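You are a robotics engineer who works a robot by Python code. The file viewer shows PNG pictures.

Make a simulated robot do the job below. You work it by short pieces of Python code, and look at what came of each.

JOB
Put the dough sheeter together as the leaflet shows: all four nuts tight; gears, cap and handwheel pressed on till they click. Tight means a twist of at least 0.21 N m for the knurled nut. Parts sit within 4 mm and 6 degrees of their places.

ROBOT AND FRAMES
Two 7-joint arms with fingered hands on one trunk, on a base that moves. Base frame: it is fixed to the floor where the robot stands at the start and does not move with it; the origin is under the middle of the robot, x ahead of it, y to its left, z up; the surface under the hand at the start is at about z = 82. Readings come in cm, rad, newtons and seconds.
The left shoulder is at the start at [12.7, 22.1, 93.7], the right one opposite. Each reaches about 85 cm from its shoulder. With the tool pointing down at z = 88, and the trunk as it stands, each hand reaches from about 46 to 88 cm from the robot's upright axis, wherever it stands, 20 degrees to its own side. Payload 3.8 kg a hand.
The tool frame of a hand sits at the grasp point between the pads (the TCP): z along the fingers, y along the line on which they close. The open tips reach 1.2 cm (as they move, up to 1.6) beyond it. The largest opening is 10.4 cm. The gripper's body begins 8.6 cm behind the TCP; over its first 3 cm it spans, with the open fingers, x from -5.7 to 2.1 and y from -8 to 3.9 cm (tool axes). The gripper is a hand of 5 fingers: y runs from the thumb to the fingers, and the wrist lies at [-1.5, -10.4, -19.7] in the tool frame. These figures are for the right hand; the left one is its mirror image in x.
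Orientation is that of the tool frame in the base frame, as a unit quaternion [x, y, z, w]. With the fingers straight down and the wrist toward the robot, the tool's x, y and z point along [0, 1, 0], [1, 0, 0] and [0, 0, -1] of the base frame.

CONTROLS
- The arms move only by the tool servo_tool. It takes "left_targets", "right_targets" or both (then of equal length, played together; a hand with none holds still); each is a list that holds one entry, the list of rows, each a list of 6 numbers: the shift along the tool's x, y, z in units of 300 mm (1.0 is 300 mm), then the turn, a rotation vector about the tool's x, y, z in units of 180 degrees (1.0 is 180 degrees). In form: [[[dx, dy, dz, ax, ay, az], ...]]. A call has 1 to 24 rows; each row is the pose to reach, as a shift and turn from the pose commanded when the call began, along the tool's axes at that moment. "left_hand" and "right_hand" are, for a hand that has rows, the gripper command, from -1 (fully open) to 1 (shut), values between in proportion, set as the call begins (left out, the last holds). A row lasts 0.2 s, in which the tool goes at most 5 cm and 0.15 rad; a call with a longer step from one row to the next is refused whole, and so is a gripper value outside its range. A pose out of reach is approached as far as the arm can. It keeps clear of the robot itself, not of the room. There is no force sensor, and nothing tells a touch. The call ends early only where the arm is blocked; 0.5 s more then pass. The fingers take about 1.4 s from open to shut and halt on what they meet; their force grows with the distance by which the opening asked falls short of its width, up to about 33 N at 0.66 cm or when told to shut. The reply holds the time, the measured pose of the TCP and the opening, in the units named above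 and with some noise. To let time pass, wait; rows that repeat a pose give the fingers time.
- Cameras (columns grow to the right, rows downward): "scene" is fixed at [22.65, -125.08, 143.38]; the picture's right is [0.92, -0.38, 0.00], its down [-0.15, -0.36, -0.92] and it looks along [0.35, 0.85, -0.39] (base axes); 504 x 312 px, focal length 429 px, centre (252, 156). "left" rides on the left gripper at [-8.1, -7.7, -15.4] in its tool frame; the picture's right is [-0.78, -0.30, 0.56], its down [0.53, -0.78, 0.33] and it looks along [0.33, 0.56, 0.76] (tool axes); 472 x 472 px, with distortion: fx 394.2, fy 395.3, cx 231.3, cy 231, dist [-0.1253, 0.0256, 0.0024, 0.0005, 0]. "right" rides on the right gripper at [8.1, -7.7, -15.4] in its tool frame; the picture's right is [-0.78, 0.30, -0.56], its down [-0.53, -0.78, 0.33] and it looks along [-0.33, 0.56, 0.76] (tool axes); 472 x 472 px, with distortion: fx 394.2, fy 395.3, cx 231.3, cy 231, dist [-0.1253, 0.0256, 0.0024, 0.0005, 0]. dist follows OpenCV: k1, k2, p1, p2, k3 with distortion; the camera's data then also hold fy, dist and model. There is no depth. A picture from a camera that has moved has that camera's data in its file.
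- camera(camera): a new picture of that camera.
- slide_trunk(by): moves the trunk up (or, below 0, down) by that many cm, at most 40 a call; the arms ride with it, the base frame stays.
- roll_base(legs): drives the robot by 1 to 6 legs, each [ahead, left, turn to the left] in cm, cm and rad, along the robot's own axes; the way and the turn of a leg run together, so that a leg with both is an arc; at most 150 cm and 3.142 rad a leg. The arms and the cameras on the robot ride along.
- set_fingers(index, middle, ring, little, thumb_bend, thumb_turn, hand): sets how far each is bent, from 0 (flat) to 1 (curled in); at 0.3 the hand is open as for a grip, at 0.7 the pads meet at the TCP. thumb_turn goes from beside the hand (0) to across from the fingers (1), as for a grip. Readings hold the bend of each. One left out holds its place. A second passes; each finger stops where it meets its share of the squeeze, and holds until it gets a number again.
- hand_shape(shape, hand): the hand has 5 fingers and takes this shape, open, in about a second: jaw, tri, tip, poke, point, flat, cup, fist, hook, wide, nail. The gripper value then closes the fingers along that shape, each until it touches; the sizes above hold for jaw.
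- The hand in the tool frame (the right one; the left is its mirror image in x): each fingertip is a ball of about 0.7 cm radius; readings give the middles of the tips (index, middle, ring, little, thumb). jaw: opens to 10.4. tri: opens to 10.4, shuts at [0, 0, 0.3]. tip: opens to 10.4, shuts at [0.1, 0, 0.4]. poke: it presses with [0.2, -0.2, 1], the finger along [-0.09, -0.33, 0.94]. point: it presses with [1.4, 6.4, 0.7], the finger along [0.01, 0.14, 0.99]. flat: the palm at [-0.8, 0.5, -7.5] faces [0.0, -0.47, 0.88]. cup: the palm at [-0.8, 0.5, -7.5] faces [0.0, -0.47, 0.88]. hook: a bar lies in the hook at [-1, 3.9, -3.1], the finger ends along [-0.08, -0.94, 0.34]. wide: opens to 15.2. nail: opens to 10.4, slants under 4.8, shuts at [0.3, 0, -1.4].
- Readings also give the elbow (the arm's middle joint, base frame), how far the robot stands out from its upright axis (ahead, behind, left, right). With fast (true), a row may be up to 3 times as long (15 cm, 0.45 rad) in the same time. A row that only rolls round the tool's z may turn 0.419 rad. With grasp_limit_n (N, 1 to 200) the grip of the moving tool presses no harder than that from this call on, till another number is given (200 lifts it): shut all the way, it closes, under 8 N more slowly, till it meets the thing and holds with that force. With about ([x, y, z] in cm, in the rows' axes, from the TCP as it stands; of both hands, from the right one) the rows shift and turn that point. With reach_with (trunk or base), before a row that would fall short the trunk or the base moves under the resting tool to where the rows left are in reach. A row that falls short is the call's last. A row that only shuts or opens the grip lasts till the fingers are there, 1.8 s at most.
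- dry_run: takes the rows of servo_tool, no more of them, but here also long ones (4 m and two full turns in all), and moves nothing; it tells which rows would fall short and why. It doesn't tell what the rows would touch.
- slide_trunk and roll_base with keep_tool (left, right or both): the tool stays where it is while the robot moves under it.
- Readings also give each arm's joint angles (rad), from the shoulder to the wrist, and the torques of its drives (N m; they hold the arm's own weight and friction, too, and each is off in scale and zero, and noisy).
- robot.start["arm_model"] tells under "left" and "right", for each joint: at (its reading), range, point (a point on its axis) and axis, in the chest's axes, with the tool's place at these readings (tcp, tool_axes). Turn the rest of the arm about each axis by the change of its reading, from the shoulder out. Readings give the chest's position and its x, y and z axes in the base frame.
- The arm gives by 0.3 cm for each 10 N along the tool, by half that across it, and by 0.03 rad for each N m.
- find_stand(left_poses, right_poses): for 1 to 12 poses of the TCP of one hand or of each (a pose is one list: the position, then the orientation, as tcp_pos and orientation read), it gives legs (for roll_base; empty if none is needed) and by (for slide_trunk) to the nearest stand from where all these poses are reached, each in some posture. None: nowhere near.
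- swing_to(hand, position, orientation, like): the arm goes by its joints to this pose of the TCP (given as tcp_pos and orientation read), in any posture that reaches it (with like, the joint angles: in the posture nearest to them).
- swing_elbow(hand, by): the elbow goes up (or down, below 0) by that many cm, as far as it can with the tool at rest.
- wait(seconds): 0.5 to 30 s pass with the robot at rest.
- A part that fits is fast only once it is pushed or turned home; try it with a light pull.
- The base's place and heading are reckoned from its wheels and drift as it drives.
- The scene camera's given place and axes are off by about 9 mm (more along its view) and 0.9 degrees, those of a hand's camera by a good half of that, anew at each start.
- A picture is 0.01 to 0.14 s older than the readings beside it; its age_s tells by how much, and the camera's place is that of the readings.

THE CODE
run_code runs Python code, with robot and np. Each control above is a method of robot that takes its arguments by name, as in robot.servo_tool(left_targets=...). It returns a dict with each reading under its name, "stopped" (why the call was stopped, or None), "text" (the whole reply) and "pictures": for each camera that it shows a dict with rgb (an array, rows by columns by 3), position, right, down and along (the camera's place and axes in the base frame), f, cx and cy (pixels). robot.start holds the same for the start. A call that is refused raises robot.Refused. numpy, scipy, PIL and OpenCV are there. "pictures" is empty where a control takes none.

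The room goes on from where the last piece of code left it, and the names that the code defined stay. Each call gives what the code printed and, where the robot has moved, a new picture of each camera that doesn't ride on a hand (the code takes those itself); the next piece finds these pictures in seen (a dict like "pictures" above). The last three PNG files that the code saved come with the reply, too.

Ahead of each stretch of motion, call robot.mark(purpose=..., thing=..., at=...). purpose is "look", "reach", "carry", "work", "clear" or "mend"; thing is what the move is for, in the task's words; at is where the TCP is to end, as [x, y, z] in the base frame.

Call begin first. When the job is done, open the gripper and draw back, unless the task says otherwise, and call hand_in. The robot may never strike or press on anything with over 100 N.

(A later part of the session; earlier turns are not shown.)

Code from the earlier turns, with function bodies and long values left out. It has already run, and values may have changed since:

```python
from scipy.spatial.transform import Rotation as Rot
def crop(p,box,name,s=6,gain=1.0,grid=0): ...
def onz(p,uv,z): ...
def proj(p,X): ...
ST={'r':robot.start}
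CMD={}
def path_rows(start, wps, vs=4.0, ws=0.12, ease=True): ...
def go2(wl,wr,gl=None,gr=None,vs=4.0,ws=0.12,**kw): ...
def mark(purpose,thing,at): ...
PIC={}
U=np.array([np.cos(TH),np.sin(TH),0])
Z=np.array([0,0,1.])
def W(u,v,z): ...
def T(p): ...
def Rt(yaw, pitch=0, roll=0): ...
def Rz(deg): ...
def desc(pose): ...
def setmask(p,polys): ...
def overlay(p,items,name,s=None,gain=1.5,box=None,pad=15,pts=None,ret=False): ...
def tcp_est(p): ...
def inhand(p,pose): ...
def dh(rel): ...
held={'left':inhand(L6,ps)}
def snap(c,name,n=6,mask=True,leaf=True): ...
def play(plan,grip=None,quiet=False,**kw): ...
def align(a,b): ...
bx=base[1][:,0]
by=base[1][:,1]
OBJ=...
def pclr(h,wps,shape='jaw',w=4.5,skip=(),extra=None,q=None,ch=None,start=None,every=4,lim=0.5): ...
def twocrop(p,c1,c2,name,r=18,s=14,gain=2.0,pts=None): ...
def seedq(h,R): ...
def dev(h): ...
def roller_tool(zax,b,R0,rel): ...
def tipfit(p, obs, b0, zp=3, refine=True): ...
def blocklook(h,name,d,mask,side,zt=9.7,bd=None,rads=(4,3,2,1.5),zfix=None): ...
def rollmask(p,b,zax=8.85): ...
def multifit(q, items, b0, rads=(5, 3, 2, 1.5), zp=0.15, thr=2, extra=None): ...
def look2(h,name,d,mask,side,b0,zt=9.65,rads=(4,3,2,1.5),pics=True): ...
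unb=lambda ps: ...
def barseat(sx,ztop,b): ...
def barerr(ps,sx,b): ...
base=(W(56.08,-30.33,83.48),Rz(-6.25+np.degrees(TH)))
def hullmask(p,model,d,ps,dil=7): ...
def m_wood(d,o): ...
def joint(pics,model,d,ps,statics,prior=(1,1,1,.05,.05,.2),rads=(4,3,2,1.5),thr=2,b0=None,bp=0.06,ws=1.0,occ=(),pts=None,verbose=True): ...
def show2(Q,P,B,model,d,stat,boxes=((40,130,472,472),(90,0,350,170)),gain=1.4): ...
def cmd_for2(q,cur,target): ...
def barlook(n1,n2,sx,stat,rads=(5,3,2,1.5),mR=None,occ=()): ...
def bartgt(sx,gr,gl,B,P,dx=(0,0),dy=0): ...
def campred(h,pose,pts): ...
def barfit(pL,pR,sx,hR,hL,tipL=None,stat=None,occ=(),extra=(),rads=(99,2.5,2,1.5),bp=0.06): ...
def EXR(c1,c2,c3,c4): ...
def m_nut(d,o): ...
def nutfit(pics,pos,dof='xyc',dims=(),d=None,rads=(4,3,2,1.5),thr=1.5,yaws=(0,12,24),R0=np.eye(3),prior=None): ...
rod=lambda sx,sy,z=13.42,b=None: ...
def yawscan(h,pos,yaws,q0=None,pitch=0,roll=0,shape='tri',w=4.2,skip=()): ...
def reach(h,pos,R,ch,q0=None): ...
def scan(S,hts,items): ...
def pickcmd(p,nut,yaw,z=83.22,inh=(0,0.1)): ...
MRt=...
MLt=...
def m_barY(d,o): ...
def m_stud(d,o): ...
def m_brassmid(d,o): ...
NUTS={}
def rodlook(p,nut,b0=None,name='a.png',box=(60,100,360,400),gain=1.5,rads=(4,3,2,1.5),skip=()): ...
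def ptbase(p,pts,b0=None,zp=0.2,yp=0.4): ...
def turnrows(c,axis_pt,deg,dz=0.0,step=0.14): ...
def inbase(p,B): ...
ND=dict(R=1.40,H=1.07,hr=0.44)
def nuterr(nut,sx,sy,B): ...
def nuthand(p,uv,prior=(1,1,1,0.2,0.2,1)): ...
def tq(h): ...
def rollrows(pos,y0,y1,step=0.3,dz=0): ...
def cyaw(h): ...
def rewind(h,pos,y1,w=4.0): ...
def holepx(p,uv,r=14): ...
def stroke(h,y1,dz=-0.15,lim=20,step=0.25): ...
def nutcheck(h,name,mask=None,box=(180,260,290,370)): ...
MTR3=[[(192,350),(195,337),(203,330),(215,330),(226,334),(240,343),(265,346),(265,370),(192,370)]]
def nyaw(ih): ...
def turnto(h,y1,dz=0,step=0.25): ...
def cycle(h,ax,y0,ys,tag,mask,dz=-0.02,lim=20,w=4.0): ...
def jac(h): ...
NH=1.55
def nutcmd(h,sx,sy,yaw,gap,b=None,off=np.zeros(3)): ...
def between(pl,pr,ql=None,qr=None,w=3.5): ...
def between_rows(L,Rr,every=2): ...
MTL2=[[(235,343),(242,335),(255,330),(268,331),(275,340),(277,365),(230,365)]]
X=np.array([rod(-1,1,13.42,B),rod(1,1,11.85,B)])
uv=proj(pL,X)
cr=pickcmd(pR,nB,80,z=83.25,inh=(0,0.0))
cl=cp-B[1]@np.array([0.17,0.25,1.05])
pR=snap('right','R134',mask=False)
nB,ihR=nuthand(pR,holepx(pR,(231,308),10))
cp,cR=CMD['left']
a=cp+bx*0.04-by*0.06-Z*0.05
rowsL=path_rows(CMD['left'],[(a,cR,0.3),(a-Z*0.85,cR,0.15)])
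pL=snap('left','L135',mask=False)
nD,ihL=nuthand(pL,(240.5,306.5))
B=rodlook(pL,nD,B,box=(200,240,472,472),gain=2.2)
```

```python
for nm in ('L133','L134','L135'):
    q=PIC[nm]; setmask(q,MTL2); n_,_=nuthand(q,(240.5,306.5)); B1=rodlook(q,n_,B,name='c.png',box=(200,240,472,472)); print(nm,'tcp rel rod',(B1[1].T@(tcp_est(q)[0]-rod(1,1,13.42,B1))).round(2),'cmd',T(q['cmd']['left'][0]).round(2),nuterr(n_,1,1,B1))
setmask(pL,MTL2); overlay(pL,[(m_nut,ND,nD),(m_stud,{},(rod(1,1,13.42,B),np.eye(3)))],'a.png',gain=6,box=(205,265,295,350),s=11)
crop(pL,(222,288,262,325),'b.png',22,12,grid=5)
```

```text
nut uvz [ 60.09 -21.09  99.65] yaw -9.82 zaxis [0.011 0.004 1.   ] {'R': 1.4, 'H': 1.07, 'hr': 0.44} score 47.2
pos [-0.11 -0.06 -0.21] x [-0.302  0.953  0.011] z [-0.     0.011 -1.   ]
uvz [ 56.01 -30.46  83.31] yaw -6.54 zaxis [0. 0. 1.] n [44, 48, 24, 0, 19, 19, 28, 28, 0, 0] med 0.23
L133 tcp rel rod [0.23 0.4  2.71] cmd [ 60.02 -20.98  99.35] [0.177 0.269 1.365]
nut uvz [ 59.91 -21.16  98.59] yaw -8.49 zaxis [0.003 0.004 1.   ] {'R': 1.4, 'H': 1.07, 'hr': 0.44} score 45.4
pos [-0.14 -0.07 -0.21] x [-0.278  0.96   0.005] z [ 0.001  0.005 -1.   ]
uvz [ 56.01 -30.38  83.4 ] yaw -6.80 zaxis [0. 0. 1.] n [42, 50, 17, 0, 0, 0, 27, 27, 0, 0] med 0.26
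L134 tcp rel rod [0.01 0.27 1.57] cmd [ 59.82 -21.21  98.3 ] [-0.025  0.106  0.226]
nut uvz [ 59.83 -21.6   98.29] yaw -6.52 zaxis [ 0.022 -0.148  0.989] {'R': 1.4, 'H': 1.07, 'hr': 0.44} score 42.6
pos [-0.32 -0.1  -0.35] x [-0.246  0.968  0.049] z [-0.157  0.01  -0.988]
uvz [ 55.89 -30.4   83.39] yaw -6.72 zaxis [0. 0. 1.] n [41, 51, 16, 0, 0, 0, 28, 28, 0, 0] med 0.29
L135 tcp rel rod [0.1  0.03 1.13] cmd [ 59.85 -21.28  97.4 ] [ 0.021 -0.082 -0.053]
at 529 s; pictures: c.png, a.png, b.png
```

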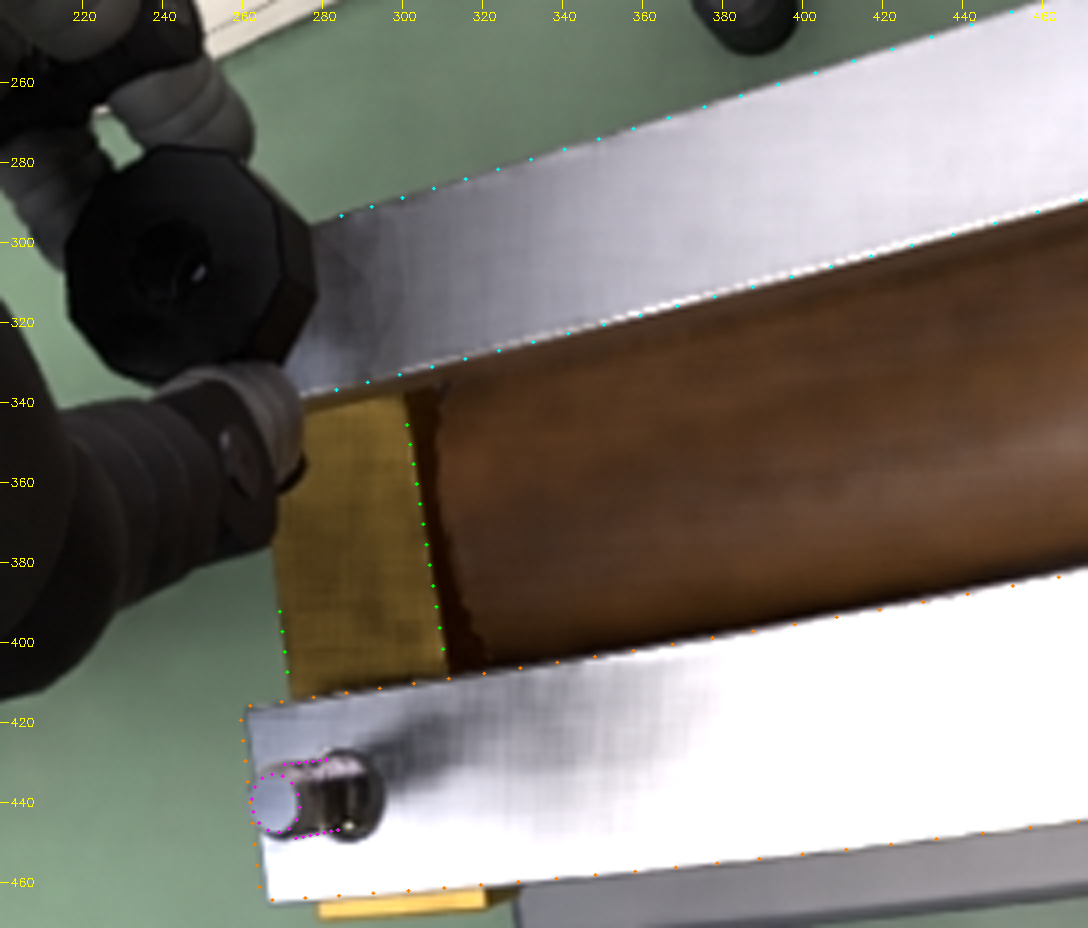

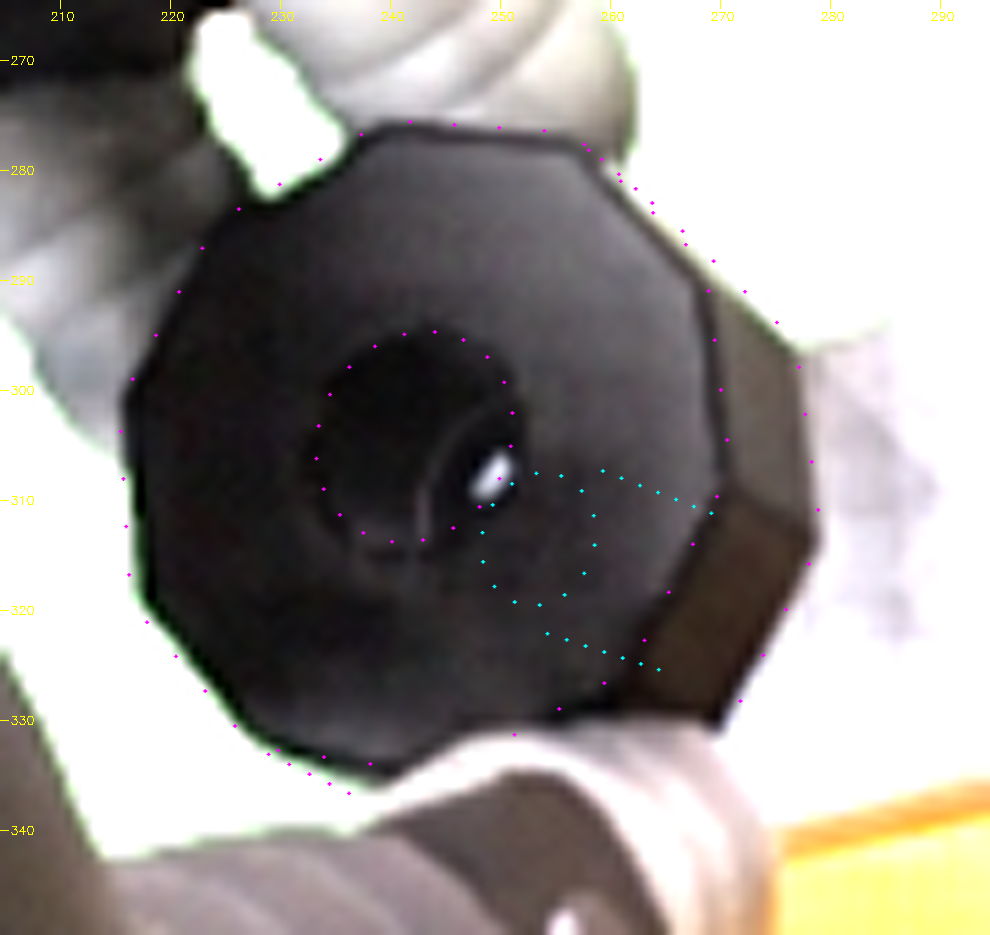

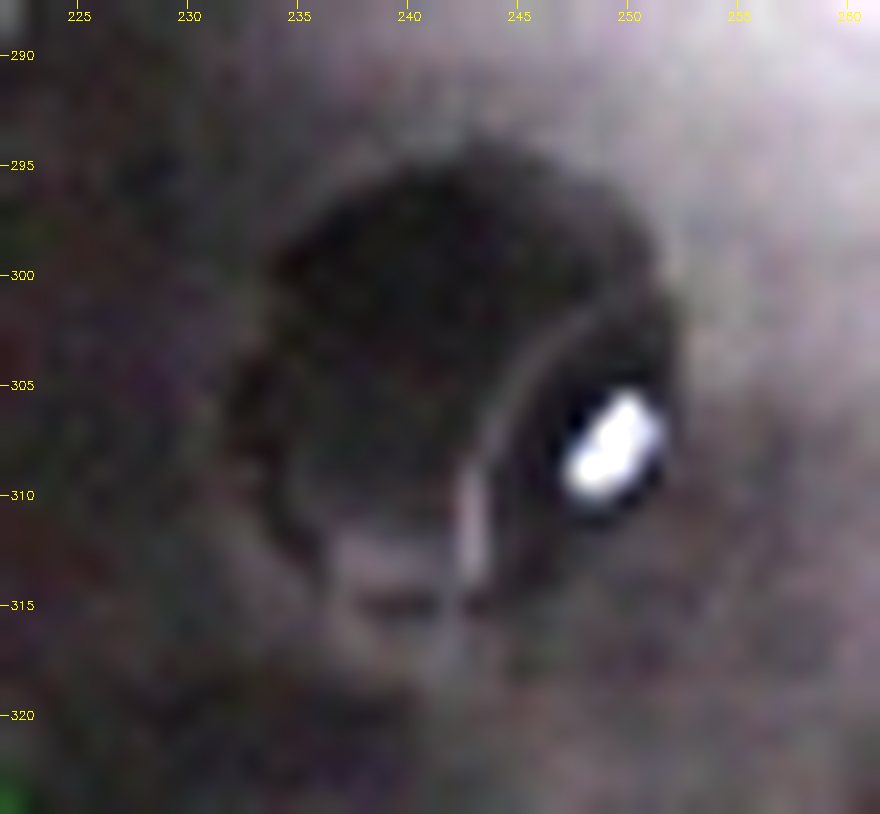

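```python
cp,cR=CMD['left']; dR=align(nD[1][:,2],Z); dR=Rot.from_rotvec(Rot.from_matrix(dR).as_rotvec()*0.9).as_matrix()
t,R=tcp_est(pL); bot=nD[0]-nD[1][:,2]*NH; c=cp+(bot+dR@(t-bot)-t)+Z*0.85+by*0.02
mark('mend','knurled nut',c-Z*1.4)
cr=CMD['right']
go2([(cp+Z*0.75,cR,0.3),(c,dR@cR,0.3)],[(cr[0]+Z*0.3,cr[1],0.15),(cr[0]+Z*2-U*0.3,cr[1],0.9)],ws=0.04)
pL=snap('left','L136',mask=False); setmask(pL,MTL2); nD,ihL=nuthand(pL,(242,305)); overlay(pL,[(m_nut,ND,nD)],'b.png',gain=5,box=(205,265,295,350),s=11)
B=rodlook(pL,nD,B,box=(200,240,472,472),gain=2.2); print(nuterr(nD,1,1,B),T(tcp_est(pL)[0]))
pR=snap('right','R136',mask=False); setmask(pR,MTR3); nB,ihR=nuthand(pR,holepx(pR,(231,308),10)); held['right']=ihR; overlay(pR,[(m_nut,ND,nB)],'c.png',gain=2.2,box=(180,260,290,370),s=8)
```

```text
left uvz [ 59.83 -21.04  98.2 ] d [-0.    0.06 -0.02] drot [ 0.1 -0.1 -0.3] yaw 7.7 z [ 0.02 -0.13 -0.99] w 1.79 q [ 1.84  0.83 -1.56  2.24  1.04 -1.69  1.9 ] elb [ 53.  15. 116.] t 530.7
right uvz [ 66.37 -45.65  85.14] d [0.01 0.01 0.02] drot [-0.2  0.1  0. ] yaw 80.0 z [-0. -0. -1.] w 1.85 q [ 1.5   0.33 -1.37  0.72  1.98 -1.4  -1.46] elb [ 33. -54. 108.] t 530.7
L136 leaf pts 24
nut uvz [ 59.88 -21.25  98.56] yaw -9.86 zaxis [-0.011  0.086  0.996] {'R': 1.4, 'H': 1.07, 'hr': 0.44} score 53.5
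pos [-0.19 -0.06 -0.23] x [-0.302  0.953  0.016] z [-0.049  0.002 -0.999]
uvz [ 56.02 -30.48  83.4 ] yaw -6.76 zaxis [0. 0. 1.] n [42, 52, 16, 0, 0, 0, 28, 28, 0, 0] med 0.24
[-0.015 -0.009  0.198] [ 59.92633159 -21.08750075  98.29927794]
R136 leaf pts 8
nut uvz [ 66.59 -45.71  85.36] yaw -17.68 zaxis [0.035 0.004 0.999] {'R': 1.4, 'H': 1.07, 'hr': 0.44} score 57.0
pos [-0.14  0.06 -0.28] x [-0.991 -0.13   0.03 ] z [-0.031  0.008 -0.999]
at 531 s; pictures: scene, b.png, a.png, c.png
```

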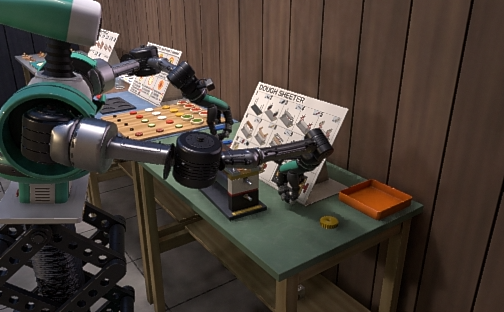

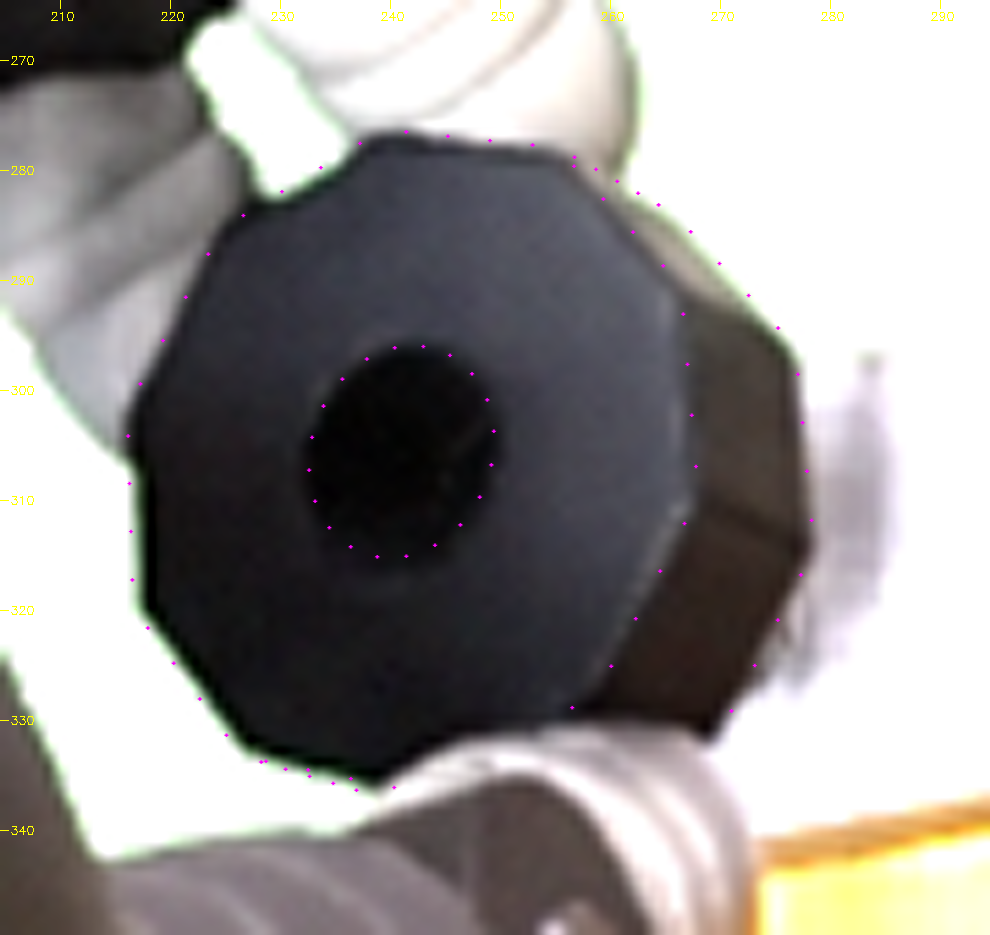

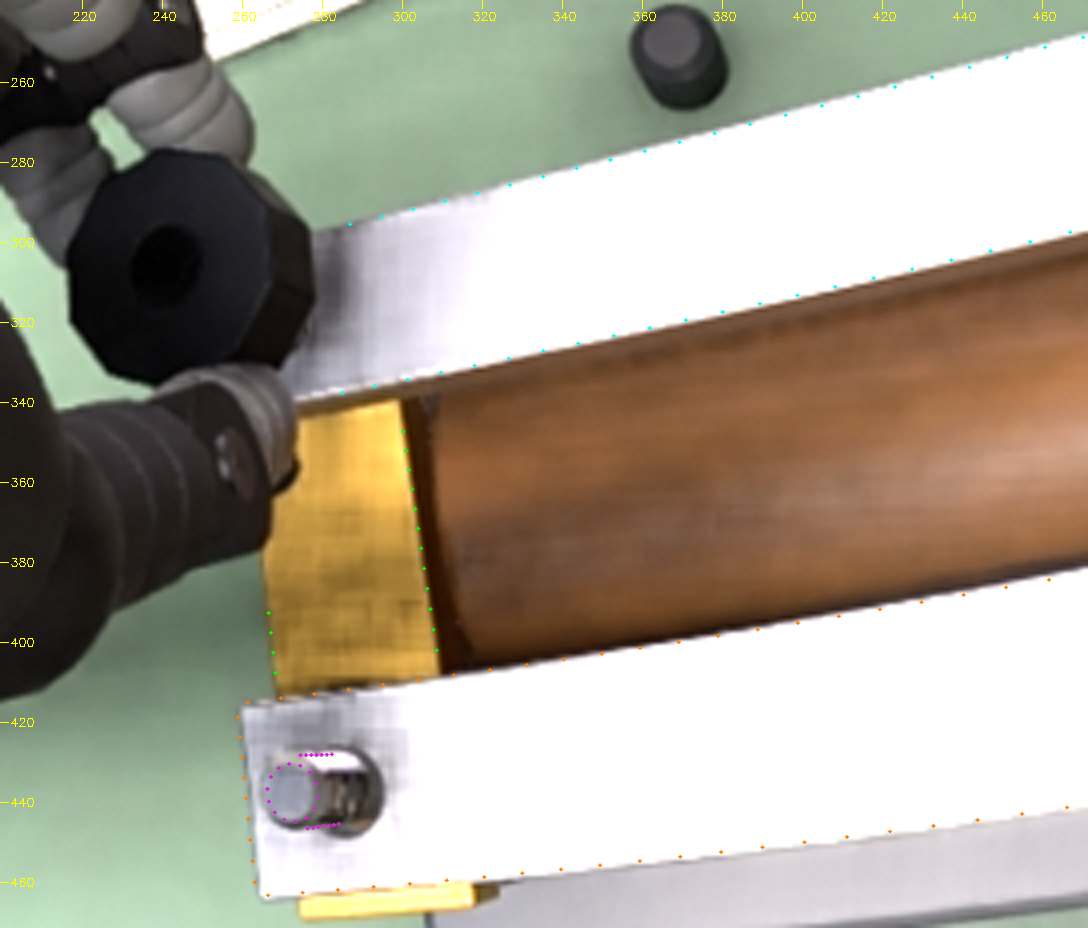

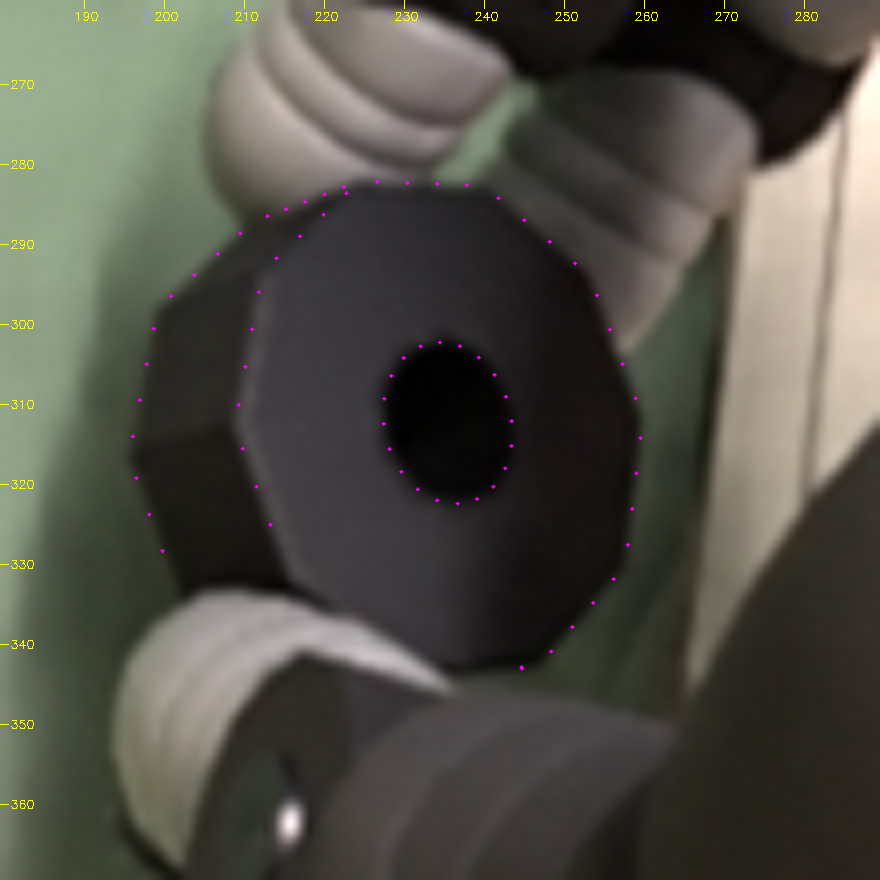

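```python
cp,cR=CMD['left']; dR=align(nD[1][:,2],Z)
t,R=tcp_est(pL); bot=nD[0]-nD[1][:,2]*NH; c=cp+(bot+dR@(t-bot)-t)+by*0.07+Z*0.03
OBJ.pop('nutB')
tr=nutcmd('right',-1,-1,118,1.3,off=W(-0.18,0.1,0.1)); print(desc(tr))
wr=[(W(64,-47,94),Rt(88),3),(W(58,-46.5,100),Rt(105),2.5),(tr[0],tr[1],2)]
pclr('right',wr,'tri',2.8,every=3); wl=[(c,dR@cR,0.1)]
between_rows(path_rows(CMD['left'],wl),path_rows(CMD['right'],wr),4);
mark('carry','knurled nut',tr[0]-Z*2.5)
play({'left':path_rows(CMD['left'],wl,ws=0.02),'right':path_rows(CMD['right'],wr)})
pL=snap('left','L137',mask=False); setmask(pL,MTL2); nD,ihL=nuthand(pL,(242,305))
B=rodlook(pL,nD,B,box=(200,240,472,472),gain=1.3); print(nuterr(nD,1,1,B),T(tcp_est(pL)[0]))
pR=snap('right','R137',mask=False); setmask(pR,MTR3); nB,ihR=nuthand(pR,holepx(pR,(233,310),8)); held['right']=ihR
BR=rodlook(pR,nB,base,name='b.png',box=(100,150,400,450),gain=1.3); print(nuterr(nB,-1,-1,BR),T(tcp_est(pR)[0]))
```

```text
uvz [ 51.98 -39.49  99.57] yaw -152.00 zaxis [ 0.  0. -1.]
[ 65.8 -46.   87.3] [(3.9, 'leaflet', 'curled'), (4.1, 'table', 'tip'), (5.3, 'plate', 'tip')] e 0.000 jm 0.57
[ 64. -47.  94.] [(4.3, 'nRB', 'finger'), (4.5, 'stack', 'finger'), (4.6, 'barB', 'finger')] e 0.000 jm 0.42
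[ 59.5 -46.6  98.5] [(2.7, 'nRB', 'tip'), (3.5, 'barB', 'tip'), (3.7, 'rods', 'tip')] e 0.000 jm 0.27
[ 55.6 -43.7  99.8] [(2.0, 'nRB', 'tip'), (2.5, 'rods', 'tip'), (3.4, 'barB', 'tip')] e 0.000 jm 0.23
[ 52.  -39.5  99.6] [(2.1, 'rods', 'tip'), (3.1, 'barF', 'tip'), (3.5, 'nRB', 'tip')] e 0.000 jm 0.25
q [ 1.64  0.61 -1.29  1.47  2.14 -1.75 -1.45]
[(20.2, 'hand', 'hand'), (16.7, 'cam', 'hand'), (11.3, 'cam', 'hand'), (5.3, 'cam', 'hand')] min (5.3, 'cam', 'hand')
left uvz [ 59.93 -20.88  98.45] d [0.07 0.26 0.17] drot [ 0.   0.1 -0.3] yaw 7.7 z [ 0.01 -0.05 -1.  ] w 1.79 q [ 1.85  0.77 -1.57  2.18  1.07 -1.75  1.86] elb [ 53.  13. 117.] t 533.7
right uvz [ 52.26 -39.57  99.42] d [ 0.28 -0.09 -0.15] drot [-0.4 -0.3 -0.2] yaw 117.8 z [ 0.   -0.01 -1.  ] w 1.83 q [ 1.62  0.6  -1.28  1.46  2.12 -1.76 -1.44] elb [ 29. -60. 112.] t 533.7
L137 leaf pts 23
nut uvz [ 59.76 -21.08  98.7 ] yaw -9.34 zaxis [0.006 0.001 1.   ] {'R': 1.4, 'H': 1.07, 'hr': 0.44} score 49.0
pos [-0.19 -0.06 -0.24] x [-0.292  0.956  0.021] z [-0.047  0.008 -0.999]
uvz [ 55.86 -30.36  83.5 ] yaw -6.75 zaxis [0. 0. 1.] n [43, 49, 17, 0, 0, 0, 27, 27, 0, 0] med 0.26
[-0.022  0.166  0.231] [ 59.79726542 -20.89986225  98.45488502]
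R137 leaf pts 2
nut uvz [ 52.26 -39.35  99.79] yaw 22.39 zaxis [0.01 0.03 1.  ] {'R': 1.4, 'H': 1.07, 'hr': 0.44} score 44.5
pos [-0.12  0.07 -0.28] x [-0.995 -0.097  0.021] z [-0.023  0.014 -1.   ]
uvz [ 55.97 -30.37  83.54] yaw -6.06 zaxis [0. 0. 1.] n [0, 27, 0, 12, 0, 0, 0, 0, 10, 10] med 0.16
[0.051 0.133 1.281] [ 52.19466826 -39.46458632  99.51433671]
at 534 s; pictures: scene, a.png, b.png
```

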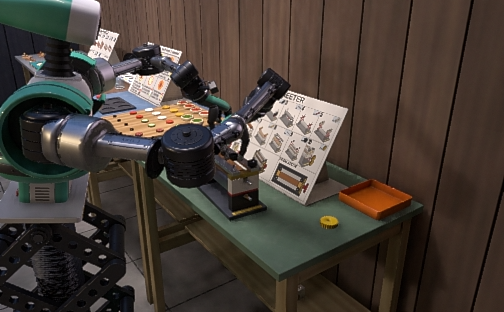

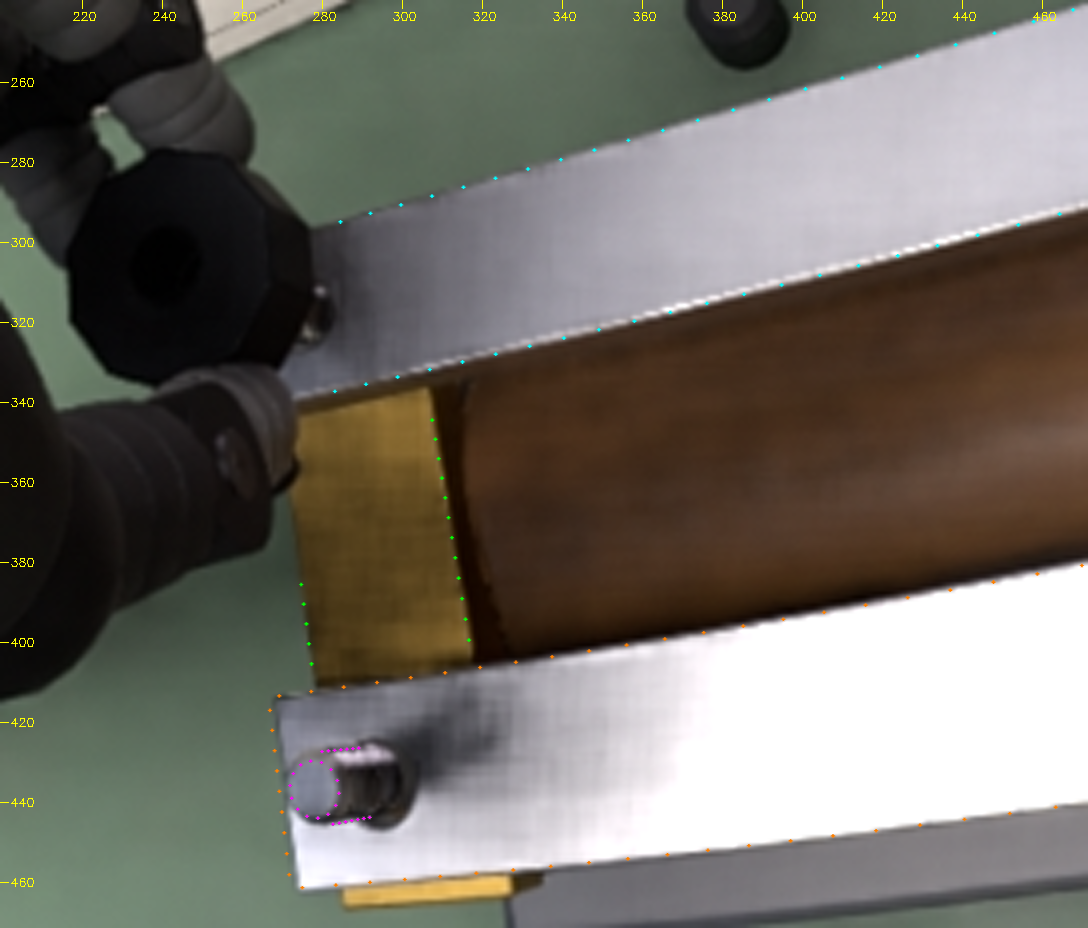

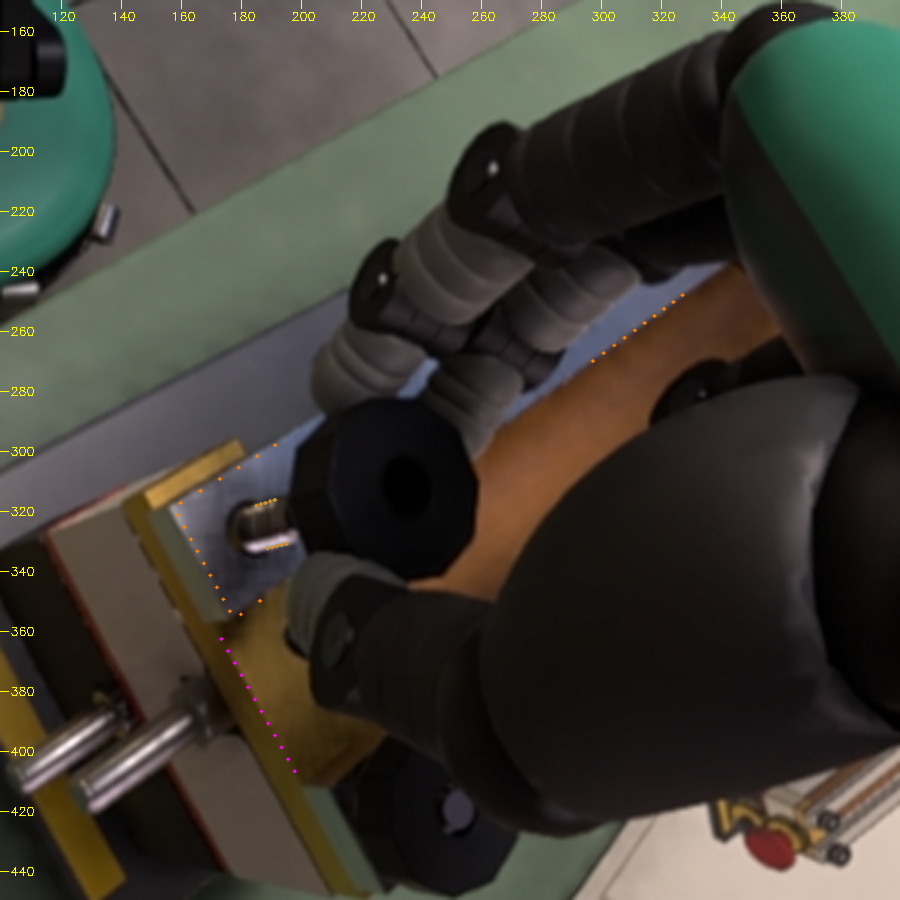

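```python
cp,cR=CMD['left']; cq,cQ=CMD['right']
mark('carry','knurled nuts',cp-Z*1.3)
go2([(cp-Z*0.6,cR,0.15)],[(cq-BR[1]@np.array([0.05,0.13,0.95]),cQ,0.25)])
def m_nutat(yaw):
    Rm=Rz(yaw+6.25)
    def f(d,o):
        E,v=m_nut(ND,Rm.T@o); return np.c_[E[:,:3]@Rm.T,E[:,3:]@Rm.T],v
    return f
NUTS[(1,-1)]=-8.8
def rodlook(p,nut,b0=None,name='a.png',box=(60,100,360,400),gain=1.5,rads=(4,3,2,1.5),skip=(),zp=0.15):
    h=p['cam']; setmask(p,MRt if h=='right' else MLt); p['mask']=p['mask']|hullmask(p,m_nut,ND,nut,5); b0=b0 or base
    its=[(m_barY,{},(2.8,0,11.88)),(m_barY,{},(-2.8,-0.1,11.88))]+[(m_brassmid,{},(0,s*9.5,10.8)) for s in(1,-1)]
    for sx in (1,-1):
        for sy in (1,-1):
            if (sx,sy) in NUTS: its+=[(m_nutat(NUTS[(sx,sy)]),{},(sx*2.8,sy*9.5,13.33))]
            elif (sx,sy) not in skip: its+=[(m_stud,{},(sx*2.8,sy*9.5,13.42))]*2
    B=multifit(p,its,b0,rads=rads,zp=zp)
    overlay(p,[(m_nut,ND,nut)]+[(it[0],it[1],(B[0]+B[1]@np.array(it[2],float),B[1])) for it in its],name,gain=gain,box=box,s=int(1100//(box[2]-box[0]))); return B
def lookL(name,sx,uv=(241.5,306),mask=None,gain=1.6,box=(190,240,400,472)):
    global B
    p=snap('left',name,mask=False); setmask(p,mask or MTL2); n_,ih=nuthand(p,uv); B=rodlook(p,n_,B,box=box,gain=gain); print('LEFT err',nuterr(n_,sx,1,B),T(tcp_est(p)[0]).round(2)); return p,n_,ih
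def lookR(name,sx,uv=(235,311),mask=None,gain=1.6,box=(130,250,330,460)):
    global BR
    p=snap('right',name,mask=False); setmask(p,mask or MTR3); n_,ih=nuthand(p,uv); BR=rodlook(p,n_,BR,name='b.png',box=box,gain=gain); print('RIGHT err',nuterr(n_,sx,-1,BR),T(tcp_est(p)[0]).round(2)); return p,n_,ih
pL,nD,ihL=lookL('L138',1); pR,nB,ihR=lookR('R138',-1)
```

```text
left uvz [ 59.91 -20.91  97.69] d [0.06 0.23 0.01] drot [ 0.   0.1 -0.3] yaw 7.7 z [ 0.01 -0.05 -1.  ] w 1.79 q [ 1.84  0.77 -1.58  2.19  1.05 -1.75  1.87] elb [ 53.  12. 117.] t 534.9
right uvz [ 51.84 -39.68  98.62] d [-0.08 -0.07 -0.  ] drot [-0.3 -0.1 -0.2] yaw 117.8 z [ 0.   -0.01 -1.  ] w 1.83 q [ 1.6   0.61 -1.28  1.48  2.1  -1.75 -1.45] elb [ 28. -60. 112.] t 534.9
L138 leaf pts 24
nut uvz [ 59.77 -21.22  98.18] yaw -9.51 zaxis [0.004 0.004 1.   ] {'R': 1.4, 'H': 1.07, 'hr': 0.44} score 44.9
pos [-0.19 -0.07 -0.25] x [-0.294  0.956  0.018] z [-0.042  0.005 -0.999]
uvz [ 55.81 -30.46  83.58] yaw -6.72 zaxis [0. 0. 1.] n [42, 50, 16, 0, 0, 0, 0, 28, 28, 0, 0] med 0.27
LEFT err [ 0.047  0.13  -0.369] [ 59.81 -21.04  97.93]
R138 leaf pts 3
nut uvz [ 52.23 -39.58  98.76] yaw -14.14 zaxis [0.012 0.024 1.   ] {'R': 1.4, 'H': 1.07, 'hr': 0.44} score 44.9
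pos [-0.11  0.07 -0.28] x [-0.742 -0.67   0.009] z [-0.021  0.01  -1.   ]
uvz [ 56.07 -30.42  83.5 ] yaw -6.27 zaxis [0. 0. 1.] n [14, 32, 0, 10, 0, 0, 42, 0, 0, 0, 0] med 0.21
RIGHT err [-0.031 -0.054  0.296] [ 52.17 -39.69  98.49]
at 535 s; pictures: scene, a.png, b.png
```

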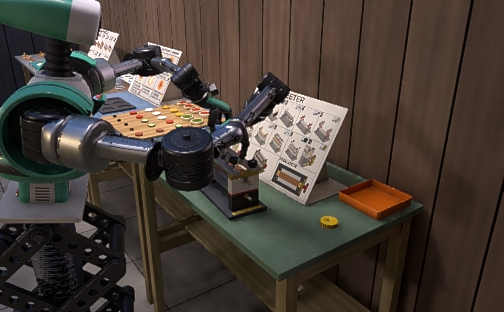

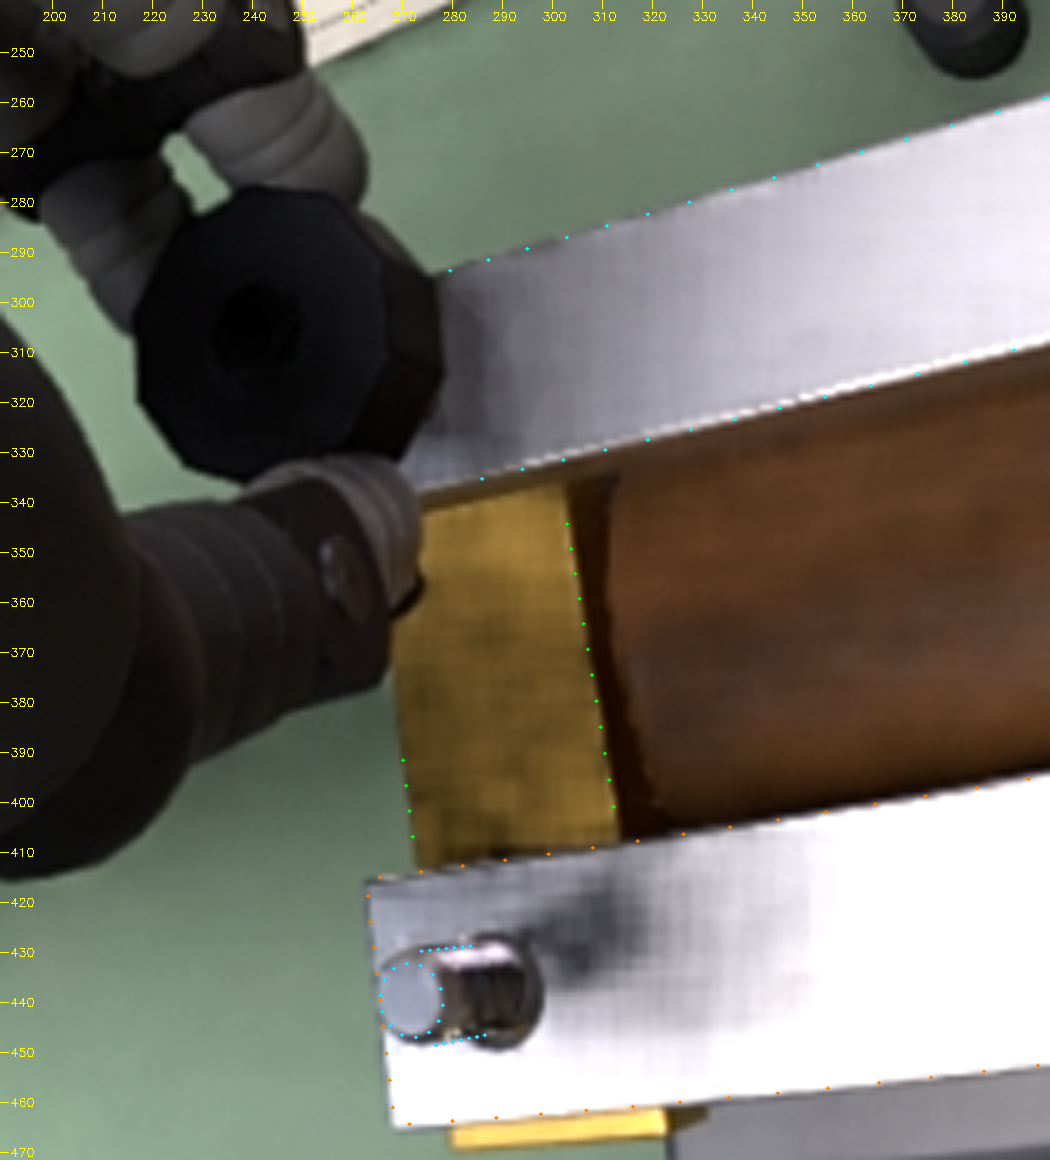

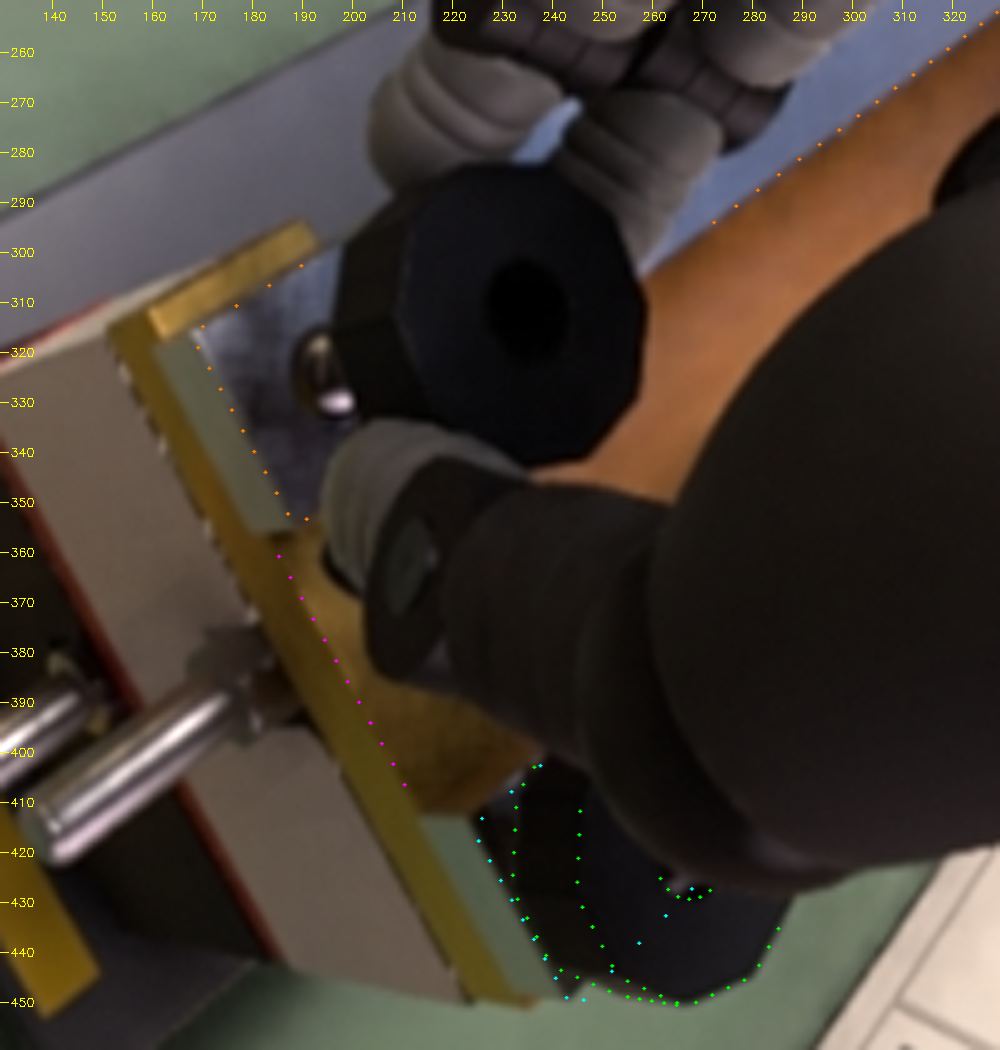

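```python
cp,cR=CMD['left']; cq,cQ=CMD['right']; a=cq+bx*0.05+by*0.1-Z*0.05
go2([(cp-Z*0.9-by*0.03,cR,0.18)],[(a,cQ,0.3),(a-Z*0.55,cQ,0.14)])
pL,nD,ihL=lookL('L139',1); pR,nB,ihR=lookR('R139',-1)
```

```text
left uvz [ 59.79 -20.81  97.02] d [-0.06  0.36  0.24] drot [ 0.   0.1 -0.3] yaw 7.7 z [ 0.01 -0.05 -1.  ] w 1.78 q [ 1.83  0.77 -1.59  2.19  1.03 -1.74  1.87] elb [ 53.  13. 116.] t 536.3
right uvz [ 51.99 -39.53  98.  ] d [ 0.02 -0.02 -0.02] drot [-0.3 -0.2 -0.2] yaw 117.8 z [ 0.   -0.01 -1.  ] w 1.86 q [ 1.59  0.61 -1.28  1.48  2.1  -1.74 -1.46] elb [ 28. -60. 112.] t 536.3
L139 leaf pts 24
nut uvz [ 59.9 -21.2  97.3] yaw -8.84 zaxis [0.014 0.008 1.   ] {'R': 1.4, 'H': 1.07, 'hr': 0.44} score 47.4
pos [-0.25 -0.05 -0.29] x [-0.282  0.959  0.029] z [-0.043  0.018 -0.999]
uvz [ 55.94 -30.4   83.46] yaw -6.72 zaxis [0. 0. 1.] n [41, 50, 16, 0, 0, 0, 0, 28, 28, 0, 0] med 0.26
LEFT err [ 0.033  0.081 -1.13 ] [ 59.92 -20.96  97.  ]
R139 leaf pts 3
nut uvz [ 52.17 -39.44  98.37] yaw 19.37 zaxis [-0.027 -0.     1.   ] {'R': 1.4, 'H': 1.07, 'hr': 0.44} score 50.2
pos [-0.06  0.07 -0.28] x [-0.989 -0.147 -0.024] z [ 0.024  0.006 -1.   ]
uvz [ 56.05 -30.36  83.65] yaw -6.39 zaxis [0. 0. 1.] n [13, 32, 0, 7, 0, 0, 41, 0, 0, 0, 0] med 0.25
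RIGHT err [-0.01   0.053 -0.248] [ 52.15 -39.53  98.09]
at 536 s; pictures: scene, a.png, b.png
```

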